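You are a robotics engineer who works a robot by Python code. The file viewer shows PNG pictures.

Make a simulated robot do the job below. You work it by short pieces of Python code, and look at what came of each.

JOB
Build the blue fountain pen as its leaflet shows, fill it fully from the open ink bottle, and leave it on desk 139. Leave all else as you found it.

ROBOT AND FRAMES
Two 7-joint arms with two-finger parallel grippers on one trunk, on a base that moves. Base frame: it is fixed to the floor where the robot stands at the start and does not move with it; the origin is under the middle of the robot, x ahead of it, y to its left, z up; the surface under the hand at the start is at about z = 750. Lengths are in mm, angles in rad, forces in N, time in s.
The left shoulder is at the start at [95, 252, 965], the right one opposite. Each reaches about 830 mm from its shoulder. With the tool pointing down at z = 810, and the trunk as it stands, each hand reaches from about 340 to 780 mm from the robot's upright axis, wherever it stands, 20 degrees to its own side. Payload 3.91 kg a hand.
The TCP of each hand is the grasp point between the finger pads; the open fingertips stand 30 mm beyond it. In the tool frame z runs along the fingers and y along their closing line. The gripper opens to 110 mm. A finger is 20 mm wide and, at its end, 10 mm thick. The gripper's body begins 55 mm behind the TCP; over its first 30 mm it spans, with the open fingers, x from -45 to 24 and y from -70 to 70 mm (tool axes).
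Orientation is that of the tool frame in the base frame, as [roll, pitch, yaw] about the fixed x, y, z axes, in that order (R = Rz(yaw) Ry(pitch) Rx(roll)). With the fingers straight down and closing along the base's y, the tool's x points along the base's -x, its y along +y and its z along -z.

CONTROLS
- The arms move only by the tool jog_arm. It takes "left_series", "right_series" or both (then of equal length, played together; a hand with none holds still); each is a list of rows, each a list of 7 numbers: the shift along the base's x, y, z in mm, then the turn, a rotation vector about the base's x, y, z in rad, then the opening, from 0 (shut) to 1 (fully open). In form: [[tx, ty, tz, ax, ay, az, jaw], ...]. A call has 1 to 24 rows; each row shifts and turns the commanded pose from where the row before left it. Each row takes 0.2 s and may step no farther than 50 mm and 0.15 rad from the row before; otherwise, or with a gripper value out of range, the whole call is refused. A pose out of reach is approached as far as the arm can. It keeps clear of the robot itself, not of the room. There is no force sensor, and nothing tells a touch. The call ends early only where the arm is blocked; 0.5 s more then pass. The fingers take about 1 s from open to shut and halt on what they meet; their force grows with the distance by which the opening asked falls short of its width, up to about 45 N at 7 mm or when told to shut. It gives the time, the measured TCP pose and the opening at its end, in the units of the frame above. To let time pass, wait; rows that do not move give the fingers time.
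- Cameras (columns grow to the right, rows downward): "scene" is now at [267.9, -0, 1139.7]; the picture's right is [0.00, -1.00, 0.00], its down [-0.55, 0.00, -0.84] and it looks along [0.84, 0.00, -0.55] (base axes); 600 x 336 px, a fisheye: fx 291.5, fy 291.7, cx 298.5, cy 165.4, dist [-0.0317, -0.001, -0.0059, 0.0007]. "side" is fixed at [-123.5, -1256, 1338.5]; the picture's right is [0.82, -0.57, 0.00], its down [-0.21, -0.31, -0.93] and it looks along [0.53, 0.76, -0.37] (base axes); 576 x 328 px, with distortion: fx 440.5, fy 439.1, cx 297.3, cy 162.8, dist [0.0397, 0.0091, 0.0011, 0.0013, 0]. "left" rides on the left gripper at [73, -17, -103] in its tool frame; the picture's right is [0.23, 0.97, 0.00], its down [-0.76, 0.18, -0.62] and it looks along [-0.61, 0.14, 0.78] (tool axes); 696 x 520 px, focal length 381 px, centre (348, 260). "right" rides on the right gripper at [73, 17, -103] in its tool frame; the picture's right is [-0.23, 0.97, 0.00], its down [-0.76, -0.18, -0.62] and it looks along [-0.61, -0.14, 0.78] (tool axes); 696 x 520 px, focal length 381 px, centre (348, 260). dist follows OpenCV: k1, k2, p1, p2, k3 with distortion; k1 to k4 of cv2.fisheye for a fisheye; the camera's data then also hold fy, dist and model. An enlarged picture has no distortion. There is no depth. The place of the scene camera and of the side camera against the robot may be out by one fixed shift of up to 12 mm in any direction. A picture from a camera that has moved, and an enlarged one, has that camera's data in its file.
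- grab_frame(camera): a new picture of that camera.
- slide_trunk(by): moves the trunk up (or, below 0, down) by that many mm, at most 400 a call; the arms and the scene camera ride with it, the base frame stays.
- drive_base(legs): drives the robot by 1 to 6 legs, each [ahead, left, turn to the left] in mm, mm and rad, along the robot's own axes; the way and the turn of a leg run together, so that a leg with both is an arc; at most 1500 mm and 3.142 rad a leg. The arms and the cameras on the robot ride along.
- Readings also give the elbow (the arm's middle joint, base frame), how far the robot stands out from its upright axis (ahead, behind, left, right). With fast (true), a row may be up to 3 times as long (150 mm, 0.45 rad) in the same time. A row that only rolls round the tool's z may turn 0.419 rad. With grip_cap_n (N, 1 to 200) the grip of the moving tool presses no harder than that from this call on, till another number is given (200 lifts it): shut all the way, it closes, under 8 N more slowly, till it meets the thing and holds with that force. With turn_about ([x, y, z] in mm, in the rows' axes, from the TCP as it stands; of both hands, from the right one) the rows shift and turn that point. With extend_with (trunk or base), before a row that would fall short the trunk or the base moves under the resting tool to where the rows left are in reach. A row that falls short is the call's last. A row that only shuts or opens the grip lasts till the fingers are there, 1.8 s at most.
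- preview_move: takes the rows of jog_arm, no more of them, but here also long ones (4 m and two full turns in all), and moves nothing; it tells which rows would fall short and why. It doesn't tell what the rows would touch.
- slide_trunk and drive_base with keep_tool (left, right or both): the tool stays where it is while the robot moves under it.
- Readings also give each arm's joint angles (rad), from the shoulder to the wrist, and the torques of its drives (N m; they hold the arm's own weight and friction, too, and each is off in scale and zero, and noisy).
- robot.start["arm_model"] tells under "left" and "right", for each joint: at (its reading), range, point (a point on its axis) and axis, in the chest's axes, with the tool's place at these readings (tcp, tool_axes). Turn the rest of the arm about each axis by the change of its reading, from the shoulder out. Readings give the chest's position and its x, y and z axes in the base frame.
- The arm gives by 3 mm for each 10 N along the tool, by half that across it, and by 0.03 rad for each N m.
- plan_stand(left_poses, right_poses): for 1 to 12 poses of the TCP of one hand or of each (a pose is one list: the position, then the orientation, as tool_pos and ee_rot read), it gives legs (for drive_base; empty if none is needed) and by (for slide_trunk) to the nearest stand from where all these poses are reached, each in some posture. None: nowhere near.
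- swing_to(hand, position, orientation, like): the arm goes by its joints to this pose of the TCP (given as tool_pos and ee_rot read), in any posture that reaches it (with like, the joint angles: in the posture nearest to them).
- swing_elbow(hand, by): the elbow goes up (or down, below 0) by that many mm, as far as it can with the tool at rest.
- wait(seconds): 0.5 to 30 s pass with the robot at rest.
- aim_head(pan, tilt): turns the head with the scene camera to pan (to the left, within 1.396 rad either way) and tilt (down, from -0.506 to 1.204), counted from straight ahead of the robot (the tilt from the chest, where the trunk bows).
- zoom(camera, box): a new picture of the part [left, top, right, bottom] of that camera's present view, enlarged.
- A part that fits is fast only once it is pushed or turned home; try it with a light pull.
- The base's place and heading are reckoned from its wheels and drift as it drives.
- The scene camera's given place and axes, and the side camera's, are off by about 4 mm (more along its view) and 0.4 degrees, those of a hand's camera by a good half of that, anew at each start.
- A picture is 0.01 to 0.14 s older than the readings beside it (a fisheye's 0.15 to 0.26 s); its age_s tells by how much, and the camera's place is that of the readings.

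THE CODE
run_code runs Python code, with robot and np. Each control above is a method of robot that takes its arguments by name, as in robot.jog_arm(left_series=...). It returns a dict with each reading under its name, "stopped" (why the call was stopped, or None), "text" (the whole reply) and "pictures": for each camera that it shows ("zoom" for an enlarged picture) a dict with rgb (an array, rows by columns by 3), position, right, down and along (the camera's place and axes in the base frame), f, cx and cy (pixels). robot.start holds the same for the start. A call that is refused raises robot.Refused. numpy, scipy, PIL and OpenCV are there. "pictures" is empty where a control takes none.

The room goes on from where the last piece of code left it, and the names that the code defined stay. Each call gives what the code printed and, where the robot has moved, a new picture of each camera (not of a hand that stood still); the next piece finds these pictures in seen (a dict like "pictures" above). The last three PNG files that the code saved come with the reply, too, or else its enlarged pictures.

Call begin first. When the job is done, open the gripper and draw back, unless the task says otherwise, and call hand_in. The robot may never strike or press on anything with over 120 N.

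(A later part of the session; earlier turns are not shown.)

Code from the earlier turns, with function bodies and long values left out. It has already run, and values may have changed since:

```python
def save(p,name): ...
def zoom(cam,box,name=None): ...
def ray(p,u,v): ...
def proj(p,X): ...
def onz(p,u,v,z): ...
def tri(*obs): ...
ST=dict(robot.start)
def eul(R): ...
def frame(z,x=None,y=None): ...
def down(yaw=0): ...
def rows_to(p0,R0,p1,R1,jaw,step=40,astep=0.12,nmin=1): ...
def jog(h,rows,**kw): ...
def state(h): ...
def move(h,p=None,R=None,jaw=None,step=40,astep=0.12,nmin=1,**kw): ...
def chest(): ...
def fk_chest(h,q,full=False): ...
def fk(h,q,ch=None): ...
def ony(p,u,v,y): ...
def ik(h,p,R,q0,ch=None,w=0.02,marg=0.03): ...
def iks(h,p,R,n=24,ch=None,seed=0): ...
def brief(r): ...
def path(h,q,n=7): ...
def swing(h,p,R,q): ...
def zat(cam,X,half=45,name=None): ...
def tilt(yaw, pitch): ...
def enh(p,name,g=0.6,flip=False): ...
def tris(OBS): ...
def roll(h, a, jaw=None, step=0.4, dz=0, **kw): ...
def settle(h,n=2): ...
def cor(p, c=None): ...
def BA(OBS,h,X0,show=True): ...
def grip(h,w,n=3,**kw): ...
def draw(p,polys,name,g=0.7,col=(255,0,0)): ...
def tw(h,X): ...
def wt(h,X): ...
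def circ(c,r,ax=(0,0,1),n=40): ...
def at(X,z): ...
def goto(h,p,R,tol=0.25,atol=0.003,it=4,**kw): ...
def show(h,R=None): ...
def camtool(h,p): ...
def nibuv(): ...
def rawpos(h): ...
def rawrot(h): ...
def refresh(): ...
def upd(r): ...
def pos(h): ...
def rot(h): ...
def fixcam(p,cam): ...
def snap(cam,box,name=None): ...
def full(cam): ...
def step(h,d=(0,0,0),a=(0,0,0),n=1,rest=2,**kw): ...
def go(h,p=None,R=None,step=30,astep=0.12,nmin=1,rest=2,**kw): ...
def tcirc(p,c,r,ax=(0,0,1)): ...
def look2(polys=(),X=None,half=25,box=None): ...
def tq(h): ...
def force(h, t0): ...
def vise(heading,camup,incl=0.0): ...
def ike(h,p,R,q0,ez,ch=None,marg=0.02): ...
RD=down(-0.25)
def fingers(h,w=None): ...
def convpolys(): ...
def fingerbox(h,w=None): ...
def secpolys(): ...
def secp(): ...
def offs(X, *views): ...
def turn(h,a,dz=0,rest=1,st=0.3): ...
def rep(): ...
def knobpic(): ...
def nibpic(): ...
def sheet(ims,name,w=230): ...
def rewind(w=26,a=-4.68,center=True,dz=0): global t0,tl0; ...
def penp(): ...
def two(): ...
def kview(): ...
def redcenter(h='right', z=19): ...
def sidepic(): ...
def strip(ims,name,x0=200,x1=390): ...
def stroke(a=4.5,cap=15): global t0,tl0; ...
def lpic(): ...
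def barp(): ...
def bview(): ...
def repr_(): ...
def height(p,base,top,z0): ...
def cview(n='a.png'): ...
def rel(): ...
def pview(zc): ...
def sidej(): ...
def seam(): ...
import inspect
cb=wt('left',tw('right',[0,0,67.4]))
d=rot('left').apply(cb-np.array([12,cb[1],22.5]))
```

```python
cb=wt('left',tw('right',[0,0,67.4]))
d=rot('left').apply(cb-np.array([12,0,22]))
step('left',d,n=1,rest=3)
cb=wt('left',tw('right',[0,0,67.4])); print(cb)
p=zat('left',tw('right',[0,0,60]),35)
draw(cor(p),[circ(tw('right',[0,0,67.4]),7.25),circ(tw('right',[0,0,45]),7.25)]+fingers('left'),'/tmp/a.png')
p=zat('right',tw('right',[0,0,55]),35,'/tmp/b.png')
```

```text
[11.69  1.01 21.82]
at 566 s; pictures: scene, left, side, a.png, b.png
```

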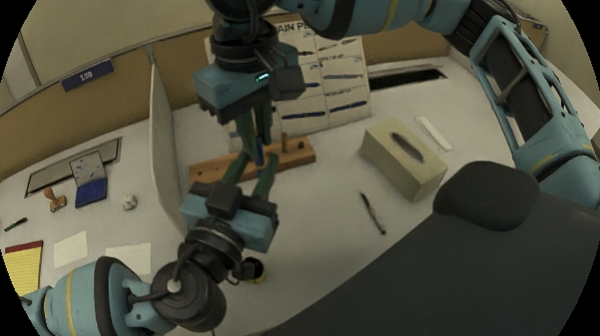

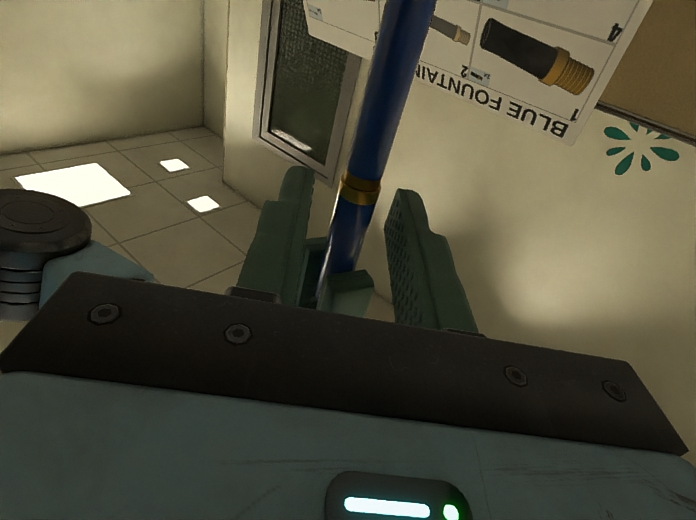

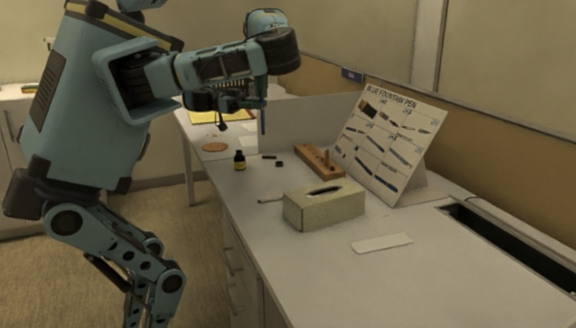

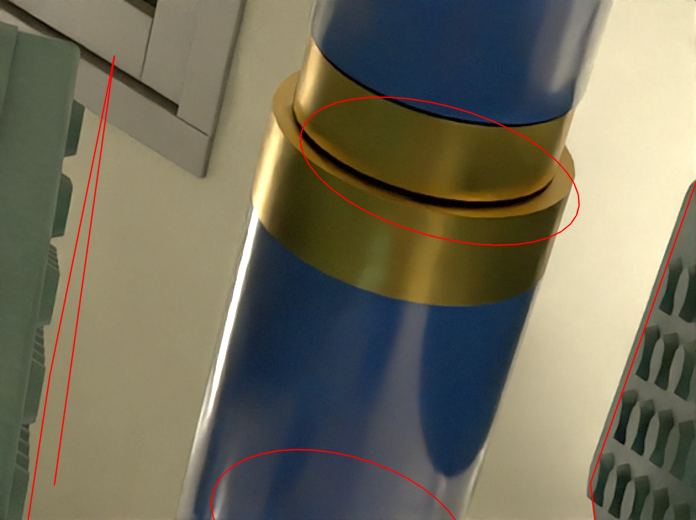

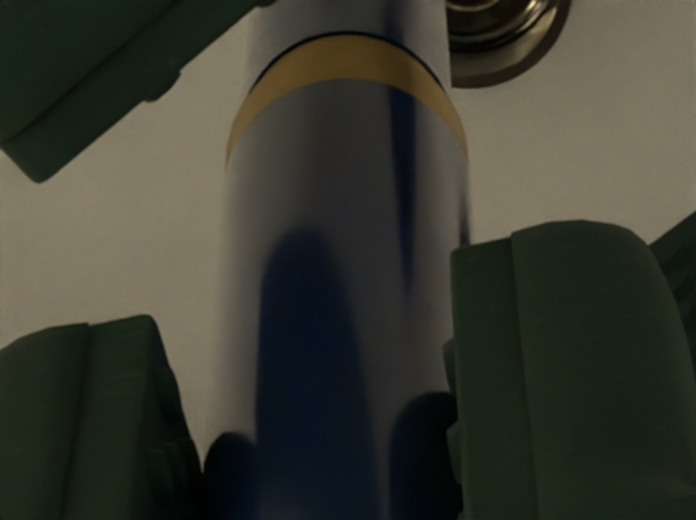

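```python
grip('left',0,3,grip_cap_n=42)
print(wt('left',tw('right',[0,0,67.4])))
p=zat('left',tw('right',[0,0,60]),35,'/tmp/a.png')
CB=wt('left',tw('right',[0,0,67.4]))
grip('right',34,3)
print(wt('left',tw('right',[0,0,67.4])))
p=zat('left',tw('right',[0,0,60]),35,'/tmp/b.png')
p=zat('right',tw('right',[0,0,25]),35,'/tmp/c.png')
```

```text
left width 14.2 [547.93 -41.94 983.03]
[12.28 -1.11 21.64]
right width 34.0 [ 561.05  -59.34 1038.15]
[11.69  0.6  22.14]
at 569 s; pictures: scene, right, left, side, a.png, b.png, c.png
```

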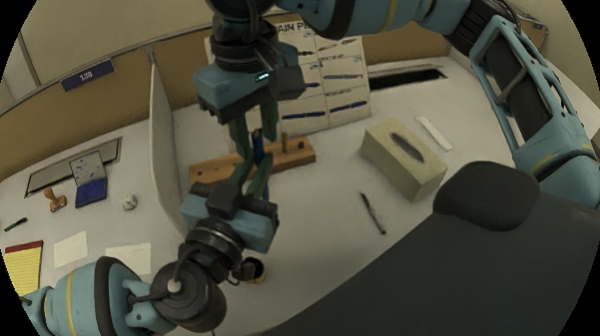

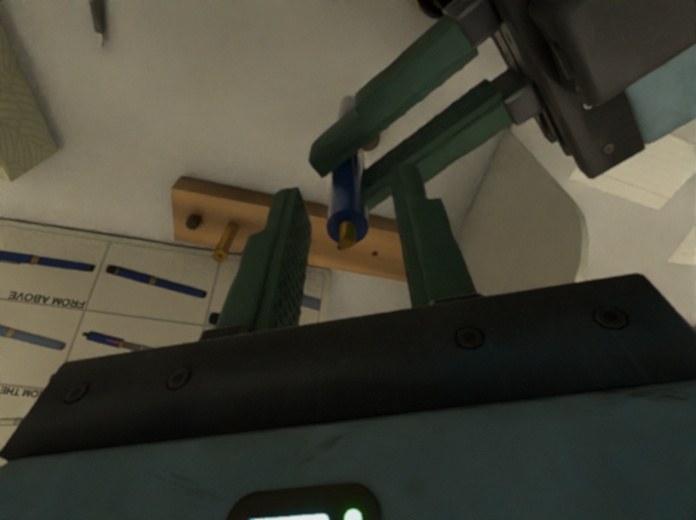

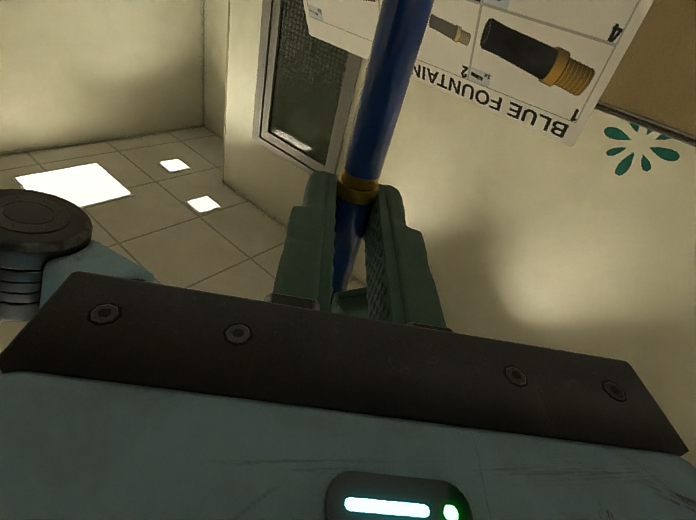

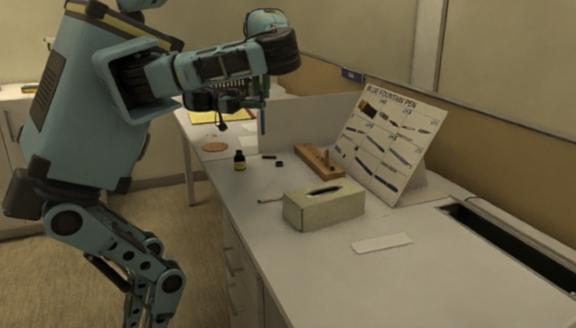

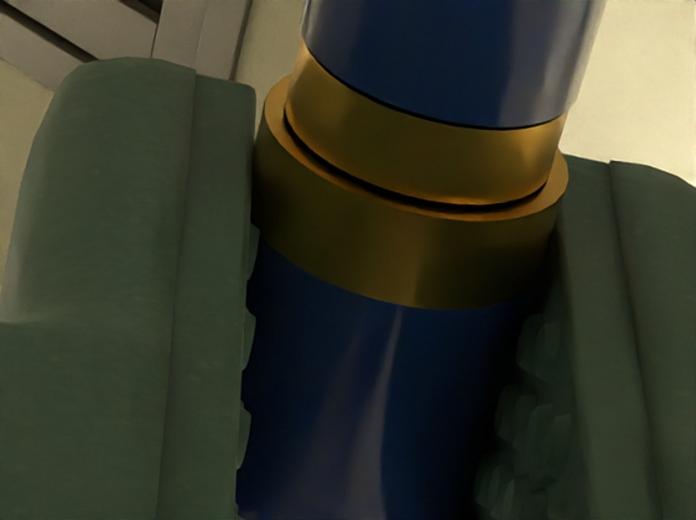

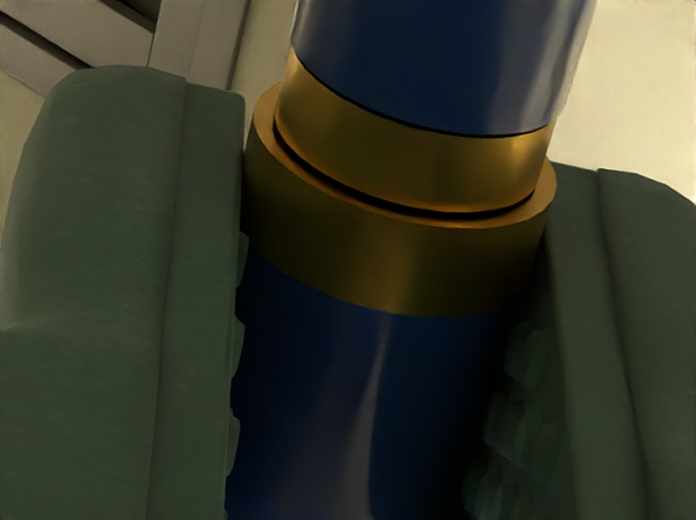

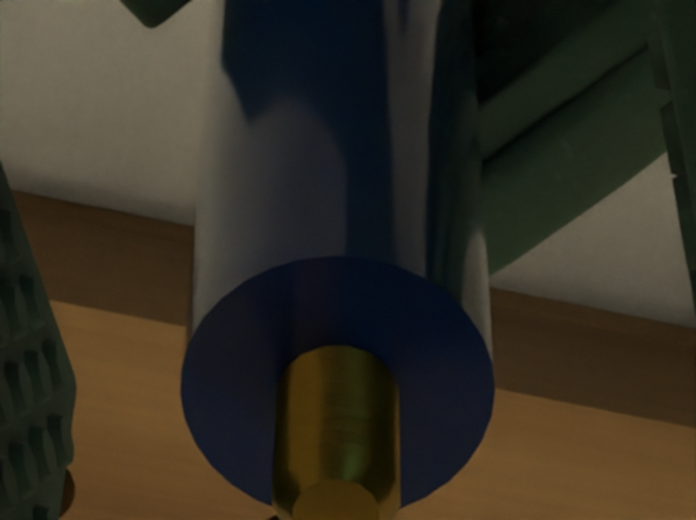

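```python
CT=np.array([-45.4,0,22.0])
p=zat('right',tw('right',[0,0,8]),25)
c=tw('left',CT); print('cap top in R',wt('right',c))
draw(cor(p),[circ(c,7.25),circ(c,2.5),circ(c+[0,0,9],2.5)],'/tmp/a.png')
PA=p
step('right',(0,0,60),n=3,rest=2)
state('right')
p=full('scene')
```

```text
cap top in R [ 0.76 -0.57 10.32]
right [ 559.37  -59.83 1099.92] [-3.136, -0.003, -2.947] w 34.0 q [2.384, 0.679, -1.454, 1.909, -1.218, 1.787, -2.056] elb [445.2, -336.3, 1214.2]
at 570 s; pictures: scene, right, left, side, a.png
```

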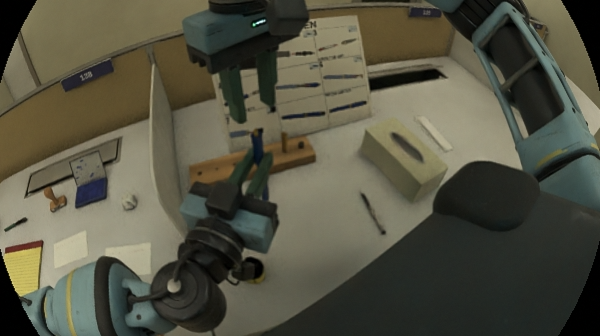

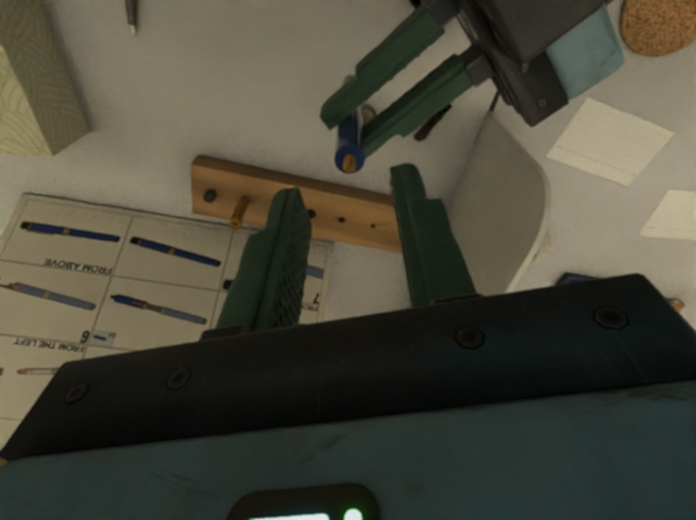

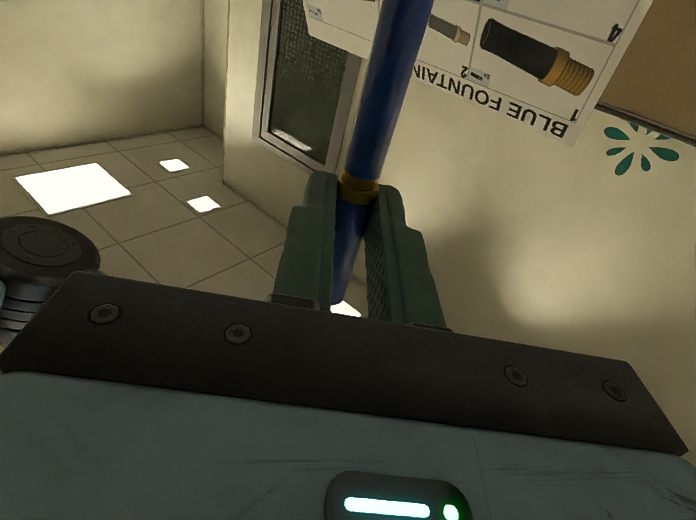

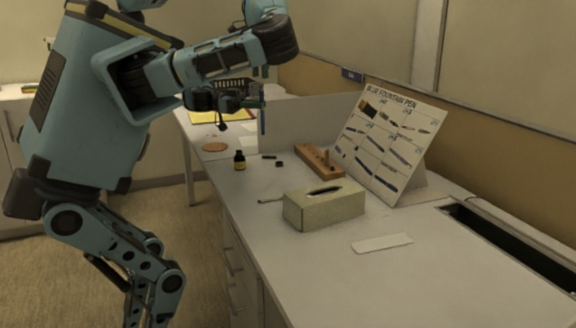

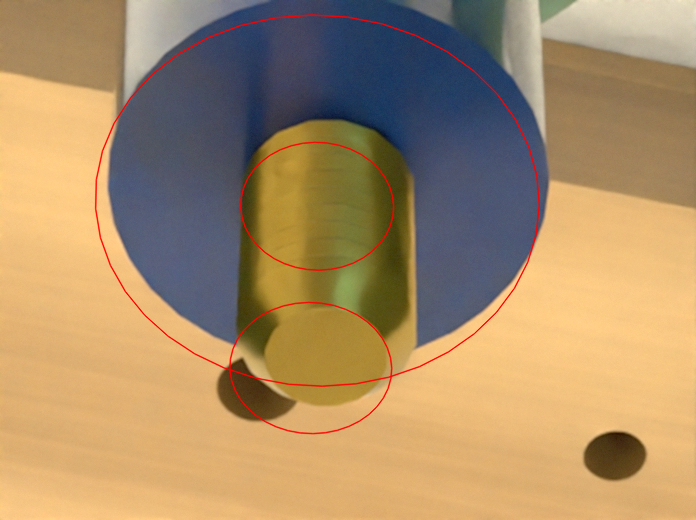

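```python
go('right',[690,-180,1080],RD)
go('right',[721.3,-196.2,920],RD)
state('right');state('left')
p=zat('right',[721.3,-196.2,815],45)
draw(cor(p),[circ([721.3,-196.2,834],7.3),circ([721.3,-196.2,834],2.9)],'/tmp/a.png')
p=zat('side',[721.3,-196.2,815],70,'/tmp/b.png')
p=zat('left',[800,-130,830],70,'/tmp/c.png')
```

```text
right at [ 690.5  -177.62 1074.25] err [ 0.5   2.38 -5.75] [0.0015, -0.0031, 0.0002] raw [0.3  0.32 1.95] w 34.0
right at [ 720.91 -194.49  922.16] err [-0.39  1.71  2.16] [0.0023, 0.0006, 0.0039] raw [ 0.29 -0.11 -0.76] w 34.0
right [ 720.91 -194.49  922.16] [3.14, -0.002, 2.895] w 34.0 q [2.096, 0.721, -1.676, 1.344, -1.522, 1.499, -2.279] elb [453.2, -348.0, 1132.5]
left [545.8  -42.97 983.63] [1.607, 1.568, 0.702] w 14.2 q [1.646, 0.258, -1.674, 2.087, -0.433, -0.946, 1.543] elb [488.5, 410.8, 991.4]
at 573 s; pictures: scene, right, left, side, a.png, b.png, c.png
```

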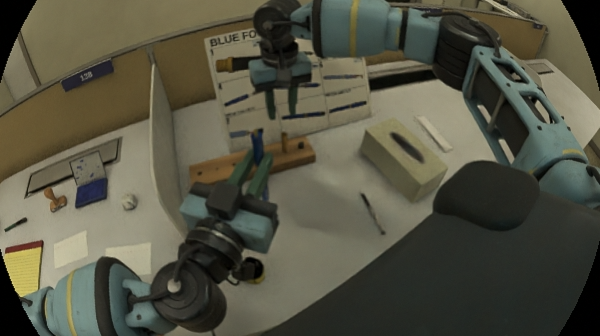

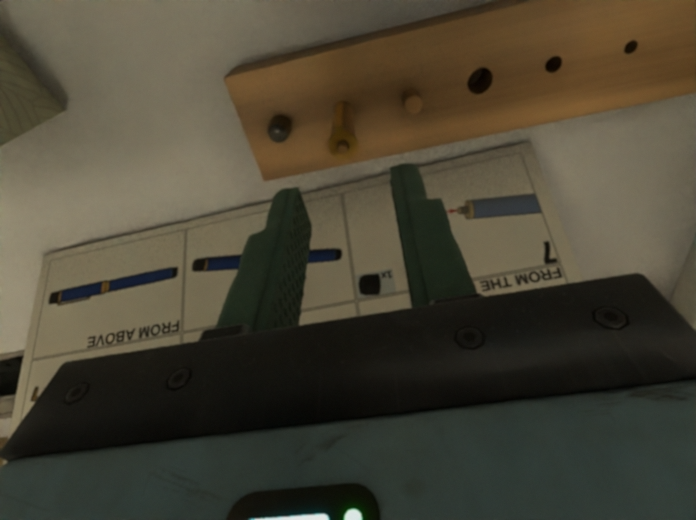

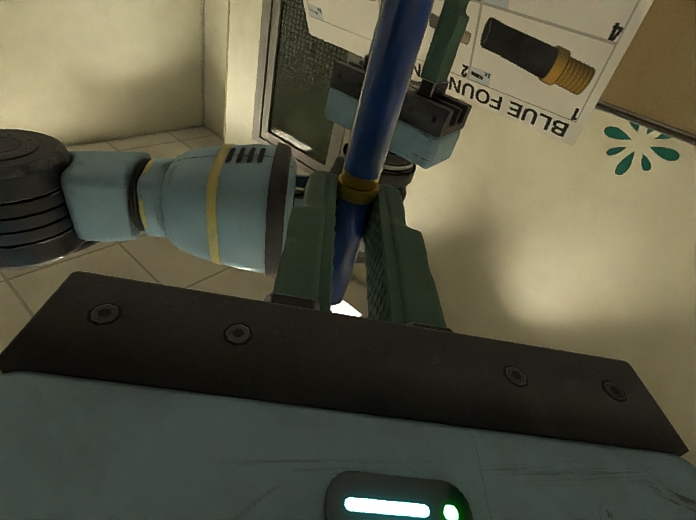

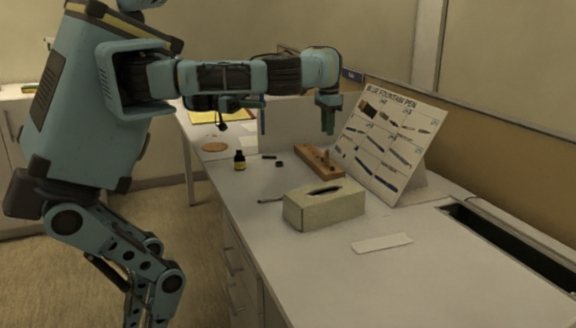

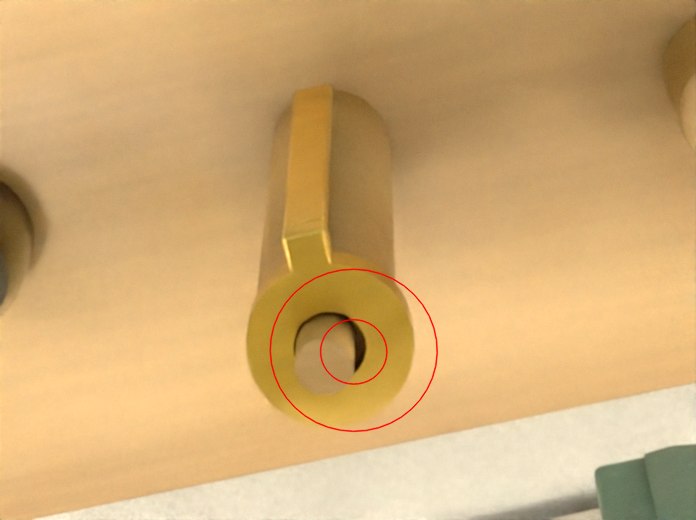

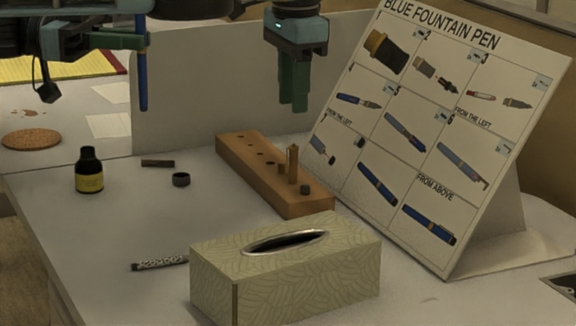

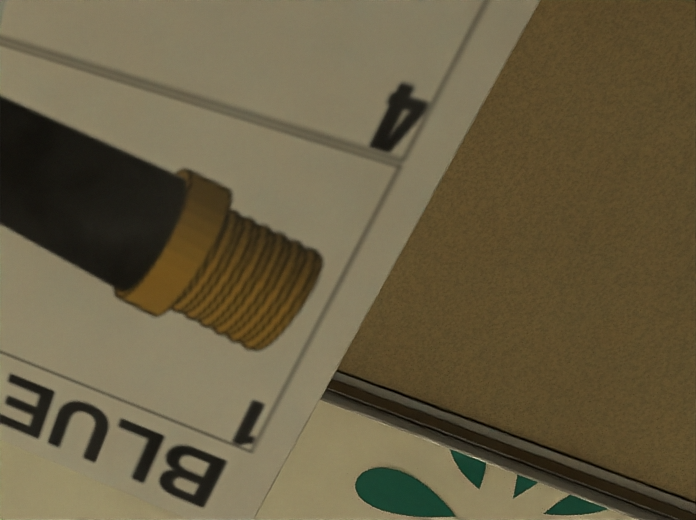

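```python
p=zat('right',[721.3,-196.2,815],45); PC1=p
c=onz(cor(p),330.5,339,834); print(c)
a=onz(cor(p),305,236,834); print(a, a-c, np.arctan2(*(a-c)[[1,0]]))
p=snap('right',[35,230,195,350]); enh(p,'/tmp/a.png',0.7,True)
p=snap('side',[380,125,440,185]); enh(p,'/tmp/b.png',0.7)
p=snap('scene',[300,50,375,120]); enh(p,'/tmp/c.png',0.7)
```

```text
[ 720.06 -197.23  834.  ]
[ 710.99 -194.99  834.  ] [-9.06  2.25  0.  ] 2.898299496579466
at 573 s; pictures: a.png, b.png, c.png
```

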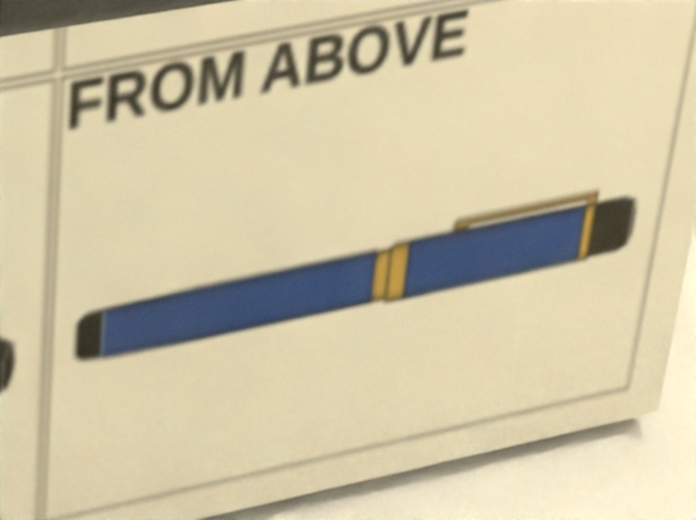

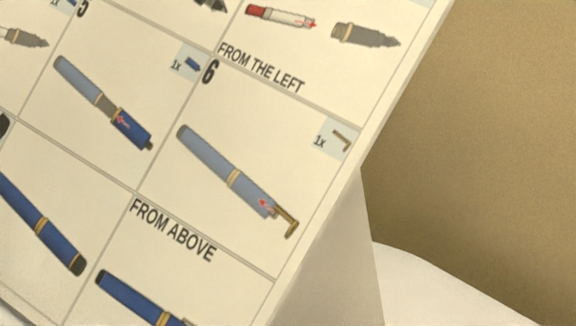

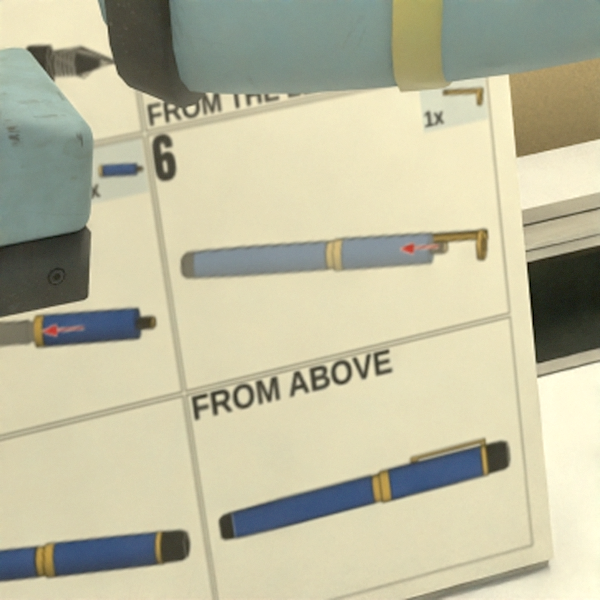

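```python
RG=np.array([720.1,-197.2,834.])
grip('right',28,2)
go('right',[RG[0],RG[1],872],RD)
go('right',[RG[0],RG[1],872],RD)
p=zat('right',RG,22); PC2=p
draw(cor(p),[circ(RG,7.3),circ(RG,2.9),circ(tw('right',[0,0,pos('right')[2]-834]),1)]+fingers('right'),'/tmp/a.png')
p=zat('side',RG,25); enh(p,'/tmp/b.png',0.7)
p=zat('scene',RG,30); enh(p,'/tmp/c.png',0.7)
```

```text
right width 28.2 [ 720.75 -195.35  921.9 ]
right at [ 722.38 -196.81  872.53] err [2.28 0.39 0.53] [0.0002, 0.0, 0.0049] raw [ 0.22  0.01 -0.63] w 28.2
right at [ 719.66 -197.09  872.21] err [-0.44  0.11  0.21] [0.0022, -0.0006, -0.0041] raw [ 0.04  0.39 -1.41] w 28.2
at 576 s; pictures: scene, right, left, side, a.png, b.png, c.png
```

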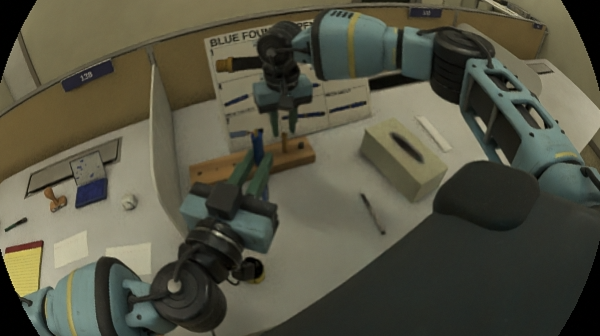

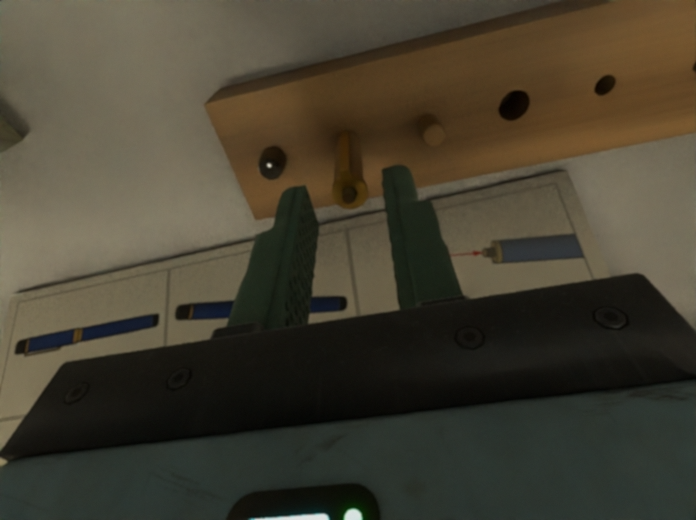

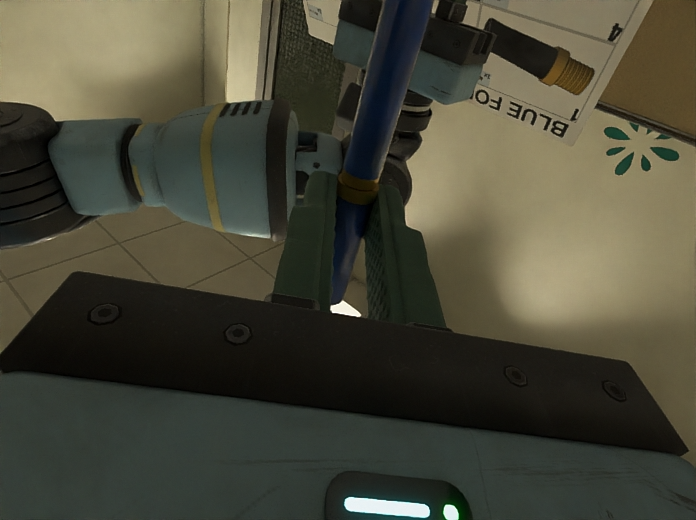

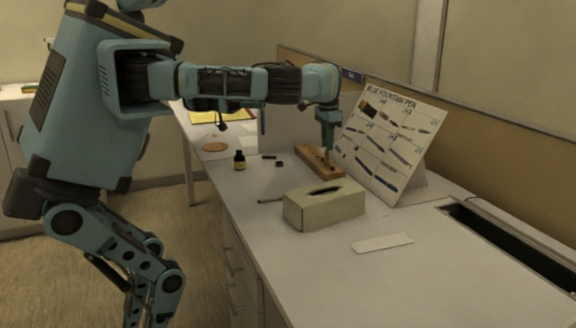

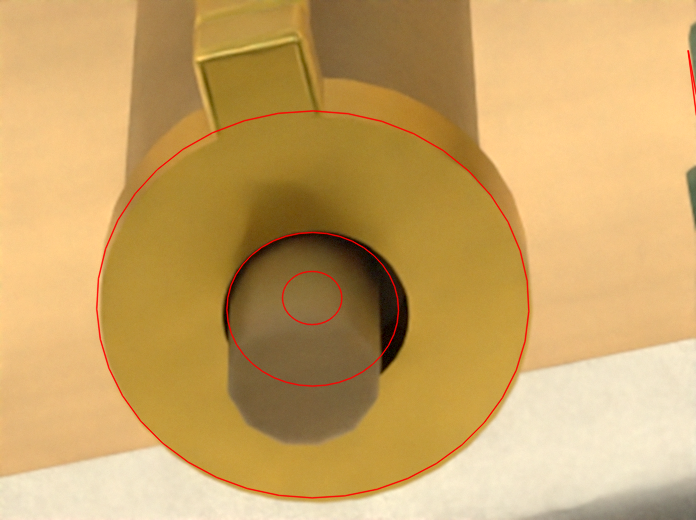

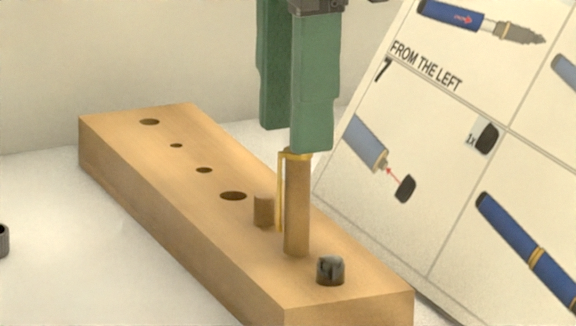

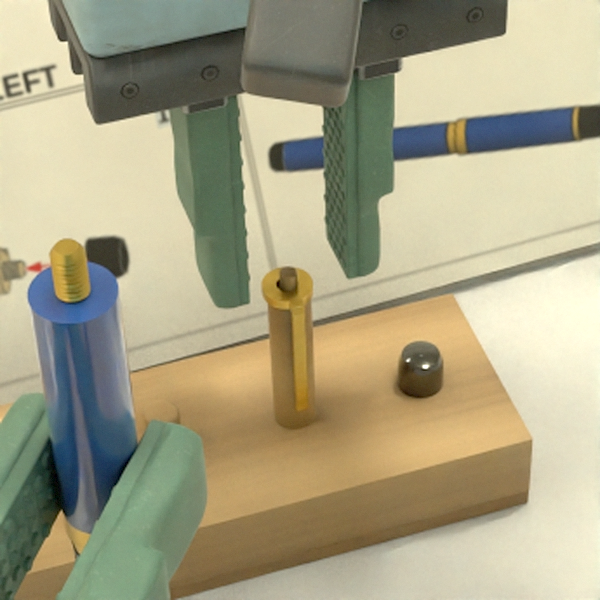

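```python
step('right',(0.3,0,-13),n=2,rest=3)
print(pos('right'), wt('right',RG))
p=zat('right',RG,22)
draw(cor(p),[circ(RG,7.3),circ(RG,3.1),circ(tw('right',[0,0,pos('right')[2]-834]),1)]+fingers('right'),'/tmp/a.png')
print(wt('right',onz(cor(p),348,260,834)))
p=zat('side',RG,25); enh(p,'/tmp/b.png',0.7)
p=zat('scene',RG,30); enh(p,'/tmp/c.png',0.7)
```

```text
[ 719.16 -198.25  859.76] [-0.65  1.23 25.77]
[-0.42  2.17 25.77]
at 577 s; pictures: scene, right, side, a.png, b.png, c.png
```

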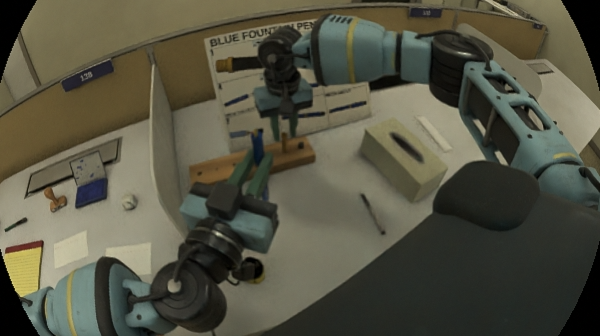

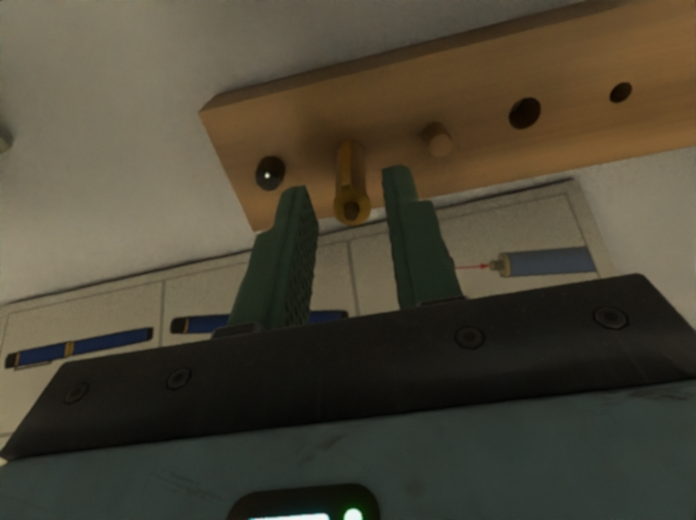

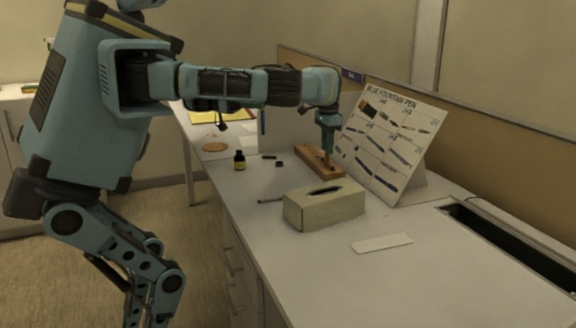

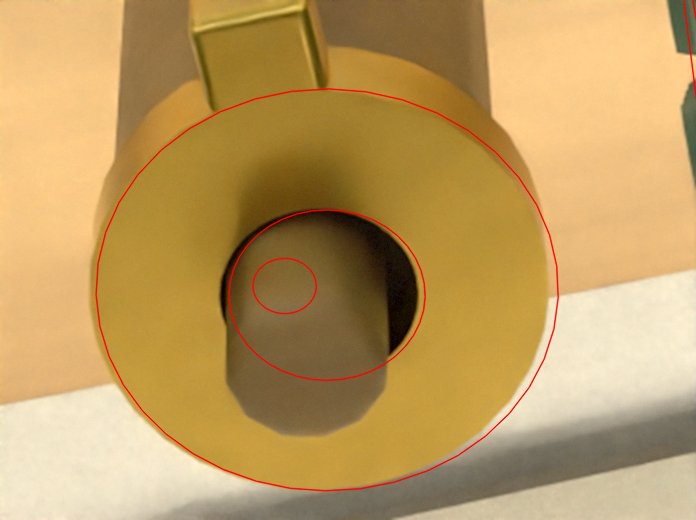

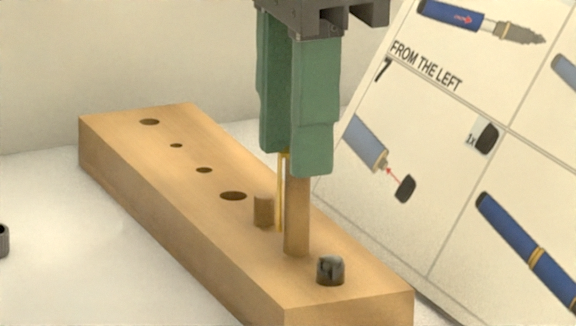

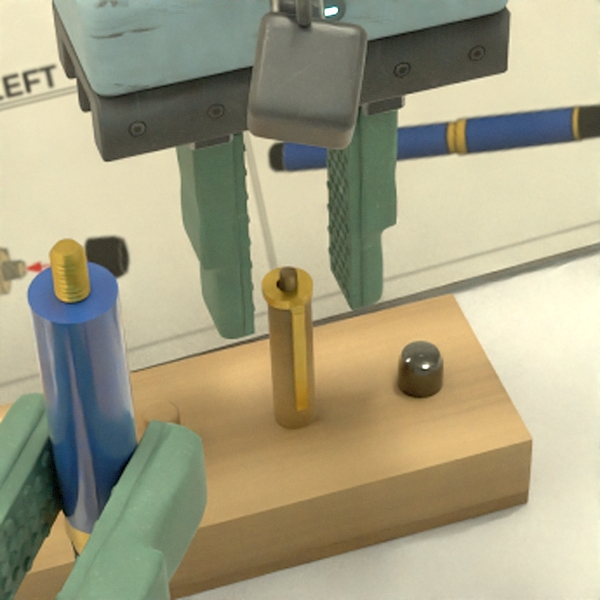

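```python
step('right',rot('right').apply([-0.3,0.7,0.6]),n=1,rest=3)
print(pos('right'), wt('right',RG))
t0=tq('right')
grip('right',18,2,grip_cap_n=14)
print(pos('right'), wt('right',RG))
p=zat('right',RG,22)
draw(cor(p),[circ(RG,7.3),circ(RG,3.1),circ(tw('right',[0,0,pos('right')[2]-834]),1)]+fingers('right'),'/tmp/a.png')
```

```text
[ 719.99 -197.77  859.71] [ 0.05  0.56 25.71]
right width 19.0 [ 719.99 -197.77  859.77]
[ 719.99 -197.77  859.77] [ 0.05  0.56 25.77]
at 579 s; pictures: scene, right, side, a.png
```

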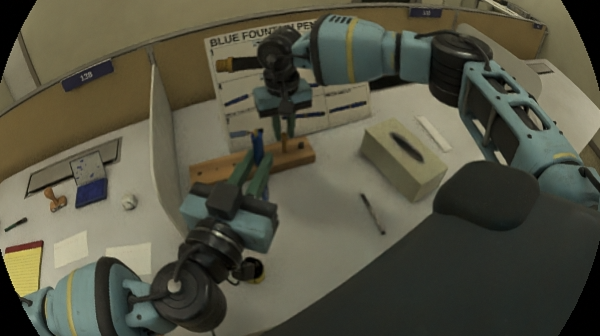

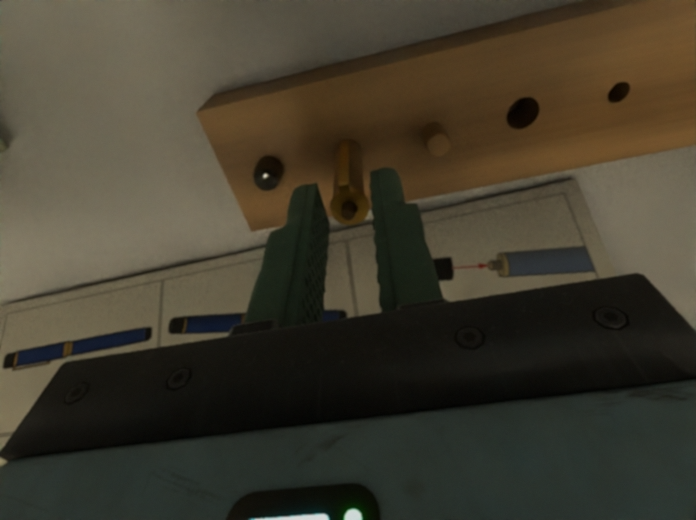

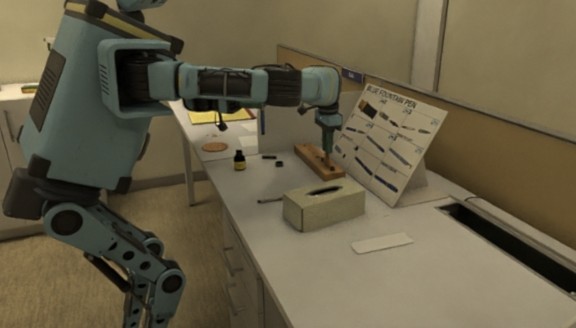

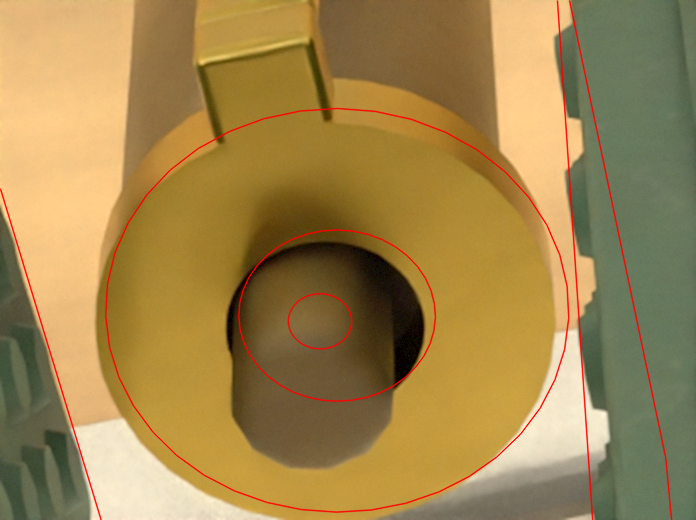

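```python
grip('right',0,4,grip_cap_n=14)
p=zat('right',tw('right',[0,0,25.7]),22)
draw(cor(p),[circ(tw('right',[0,0,25.7]),7.3),circ(tw('right',[0,0,25.7]),3.1)]+fingers('right'),'/tmp/a.png')
print(force('right',t0))
step('right',(0,0,8),n=3,rest=2)
print(pos('right'),ST['right_width'],force('right',t0))
p=zat('right',tw('right',[0,0,25.7]),22)
draw(cor(p),[circ(tw('right',[0,0,25.7]),7.3),circ(tw('right',[0,0,25.7]),3.1)]+fingers('right'),'/tmp/b.png')
p=zat('scene',RG,30); enh(p,'/tmp/c.png',0.7)
```

```text
right width 14.0 [ 719.99 -197.77  859.77]
[-0.83 -0.36  0.27]
[ 718.8  -198.2   867.47] 14.0 [-1.89 -0.53  0.72]
at 581 s; pictures: scene, right, side, a.png, b.png, c.png
```

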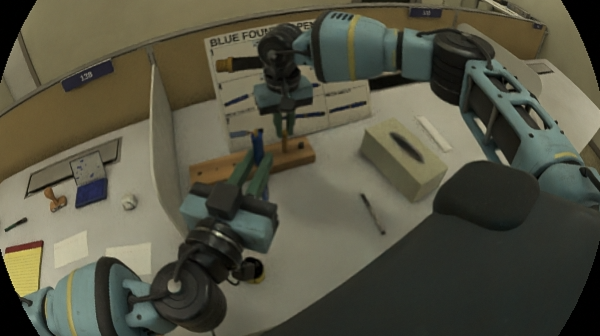

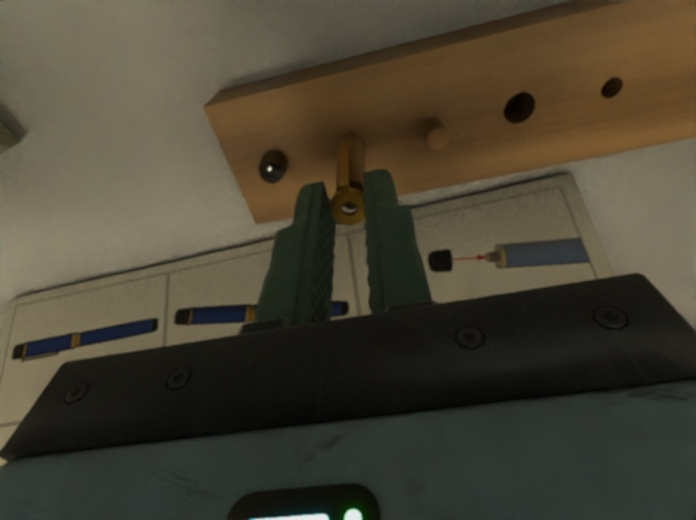

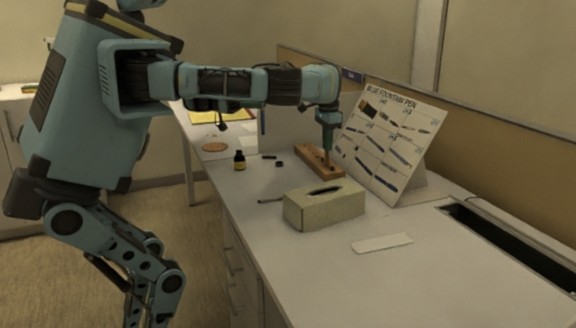

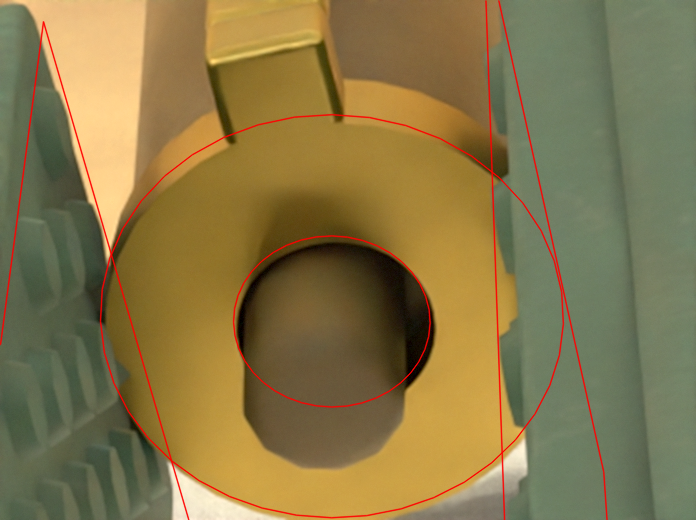

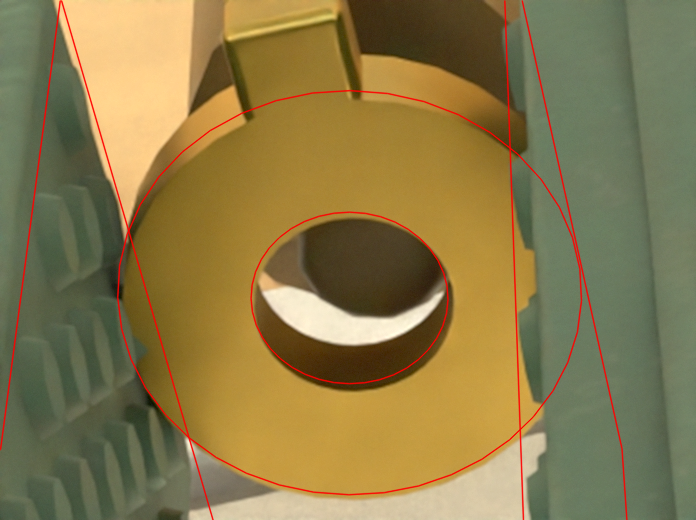

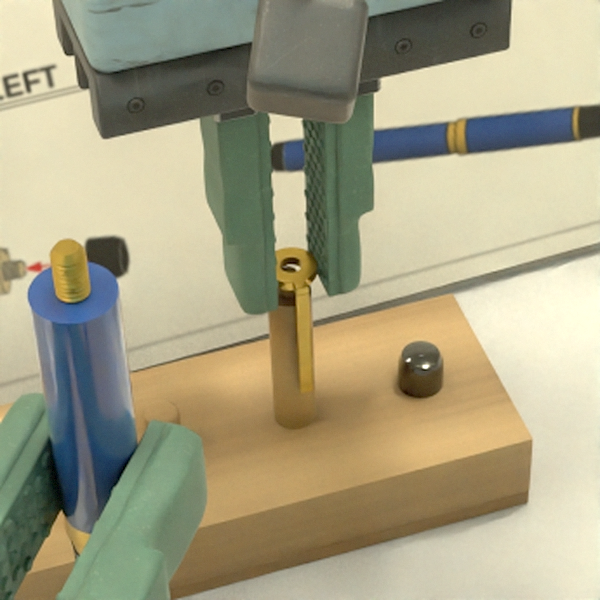

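```python
RT=np.array([-0.2,0.1,25.7])   # ring top centre in R tool
step('right',(-2,0.5,55),n=4,rest=1)
RK=down(-0.9)
go('right',[660,-140,1060],down(-0.5))
c=tw('left',CT); print(c)
tgt=c-RK.apply([-4,0,0])+[0,0,95]
print(tgt)
go('right',[620,-105,1125],down(-0.8))
go('right',tgt,RK)
state('right');state('left')
c=tw('left',CT); print('cap top in R',wt('right',c))
p=zat('right',tw('right',[0,0,55]),40)
draw(cor(p),[circ(tw('right',RT),7.3),circ(tw('right',RT),3.1),circ(c,7.25),circ(c+[0,0,8.7],1.9)],'/tmp/a.png')
p=zat('side',c+[0,0,20],25); enh(p,'/tmp/b.png',0.7)
p=zat('scene',c+[0,0,20],50); enh(p,'/tmp/c.png',0.7)
```

```text
right at [ 661.07 -140.61 1062.38] err [ 1.07 -0.61  2.38] [-0.0031, -0.001, 0.0003] raw [-1.37  1.01 -0.18] w 14.0
[ 560.54  -60.58 1028.61]
[ 558.06  -57.45 1123.61]
right at [ 621.74 -107.25 1125.62] err [ 1.74 -2.25  0.62] [0.0021, 0.0027, 0.0007] raw [-0.94 -0.25  0.08] w 14.0
right at [ 555.03  -56.36 1122.24] err [-3.03  1.09 -1.37] [-0.0028, -0.0021, 0.0052] raw [-0.83  0.16  0.06] w 14.0
right [ 555.03  -56.36 1122.24] [3.14, 0.001, 2.245] w 14.0 q [2.45, 0.668, -1.503, 1.894, -1.168, 1.765, -0.974] elb [437.8, -331.8, 1241.1]
left [547.46 -42.96 983.11] [1.963, 1.57, 1.06] w 14.2 q [1.627, 0.26, -1.681, 2.075, -0.452, -0.937, 1.553] elb [483.1, 412.0, 993.9]
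cap top in R [-6.53  2.22 93.77]
at 586 s; pictures: scene, right, left, side, a.png, b.png, c.png
```

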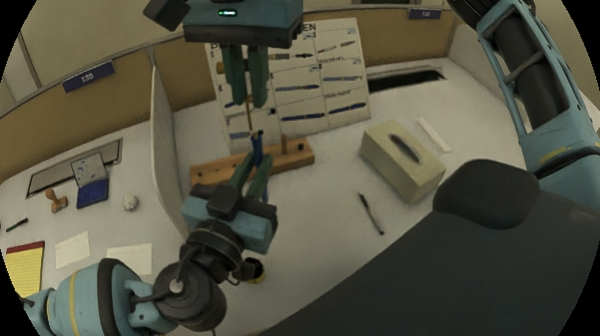

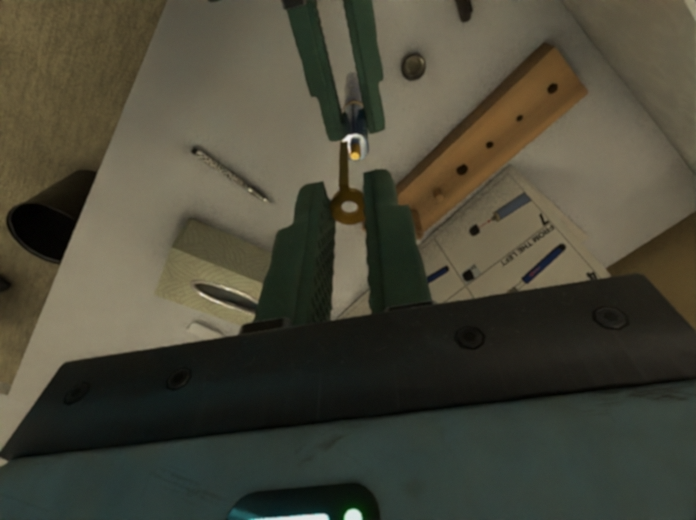

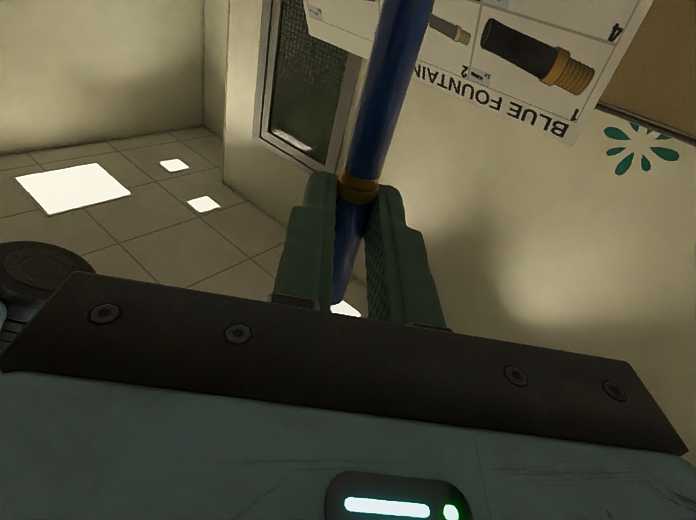

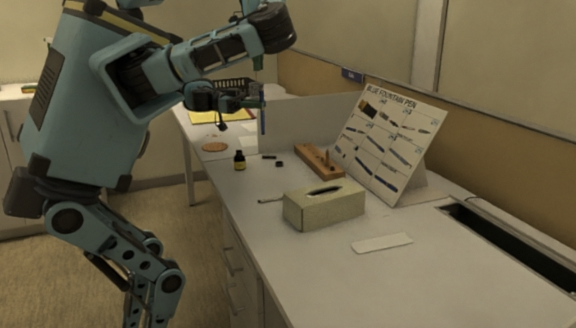

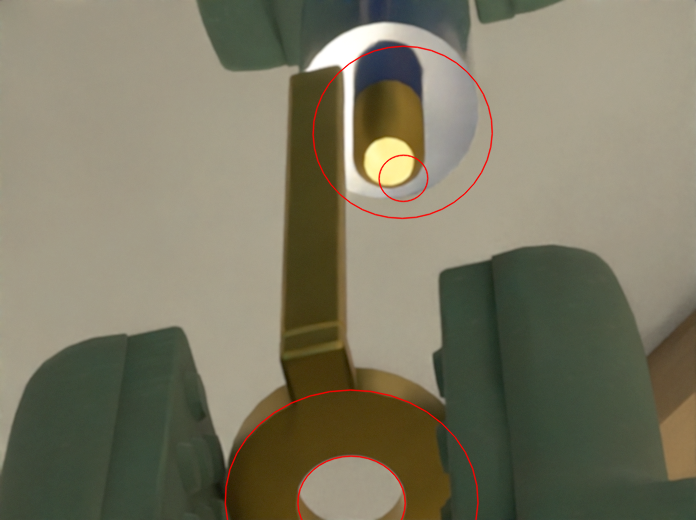

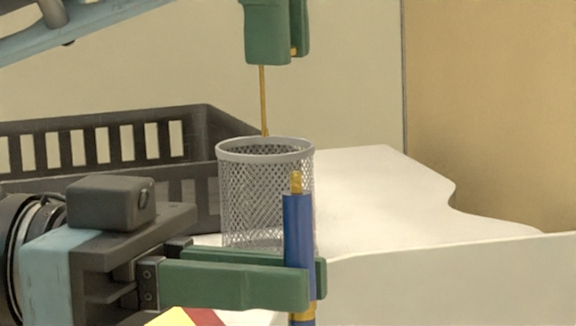

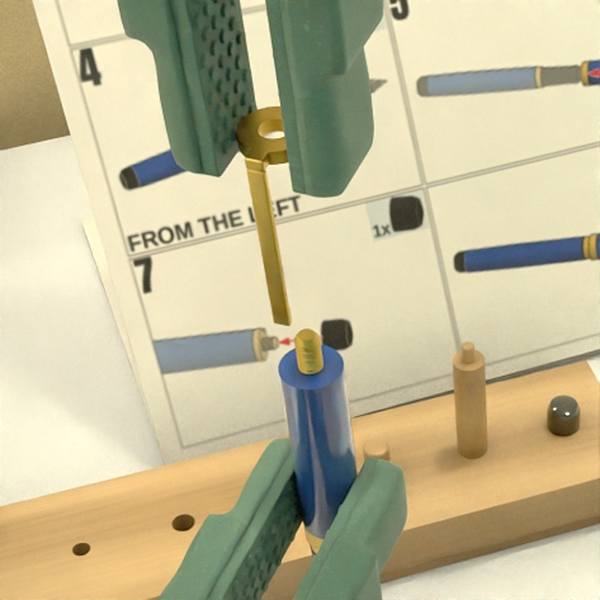

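```python
pp=cor(zat('right',tw('right',[0,0,55]),40))
c=tw('left',CT)
X=onz(pp,388,161,c[2]+8.7); print(wt('right',X), wt('right',c+[0,0,8.7]))
step('right',rot('right').apply([-0.5,0.5,46]),n=4,rest=3)
c=tw('left',CT); print('cap top in R',wt('right',c))
def pic(name='/tmp/a.png',half=24,zc=33):
    c=tw('left',CT)
    p=cor(zat('right',tw('right',[0,0,zc]),half))
    draw(p,[circ(tw('right',RT),3.1),circ(c,7.25),circ(c+[0,0,8.7],1.9),circ(tw('right',[RT[0],RT[1],wt('right',c)[2]-8.7]),1.9)],name)
    return p,c
pp,c=pic()
p=zat('side',c+[0,0,10],25); enh(p,'/tmp/b.png',0.7)
p=zat('scene',c+[0,0,5],25); enh(p,'/tmp/c.png',0.7)
```

```text
[-5.66  1.79 85.07] [-6.56  2.22 85.07]
cap top in R [-4.31  1.98 48.72]
at 588 s; pictures: scene, right, side, a.png, b.png, c.png
```

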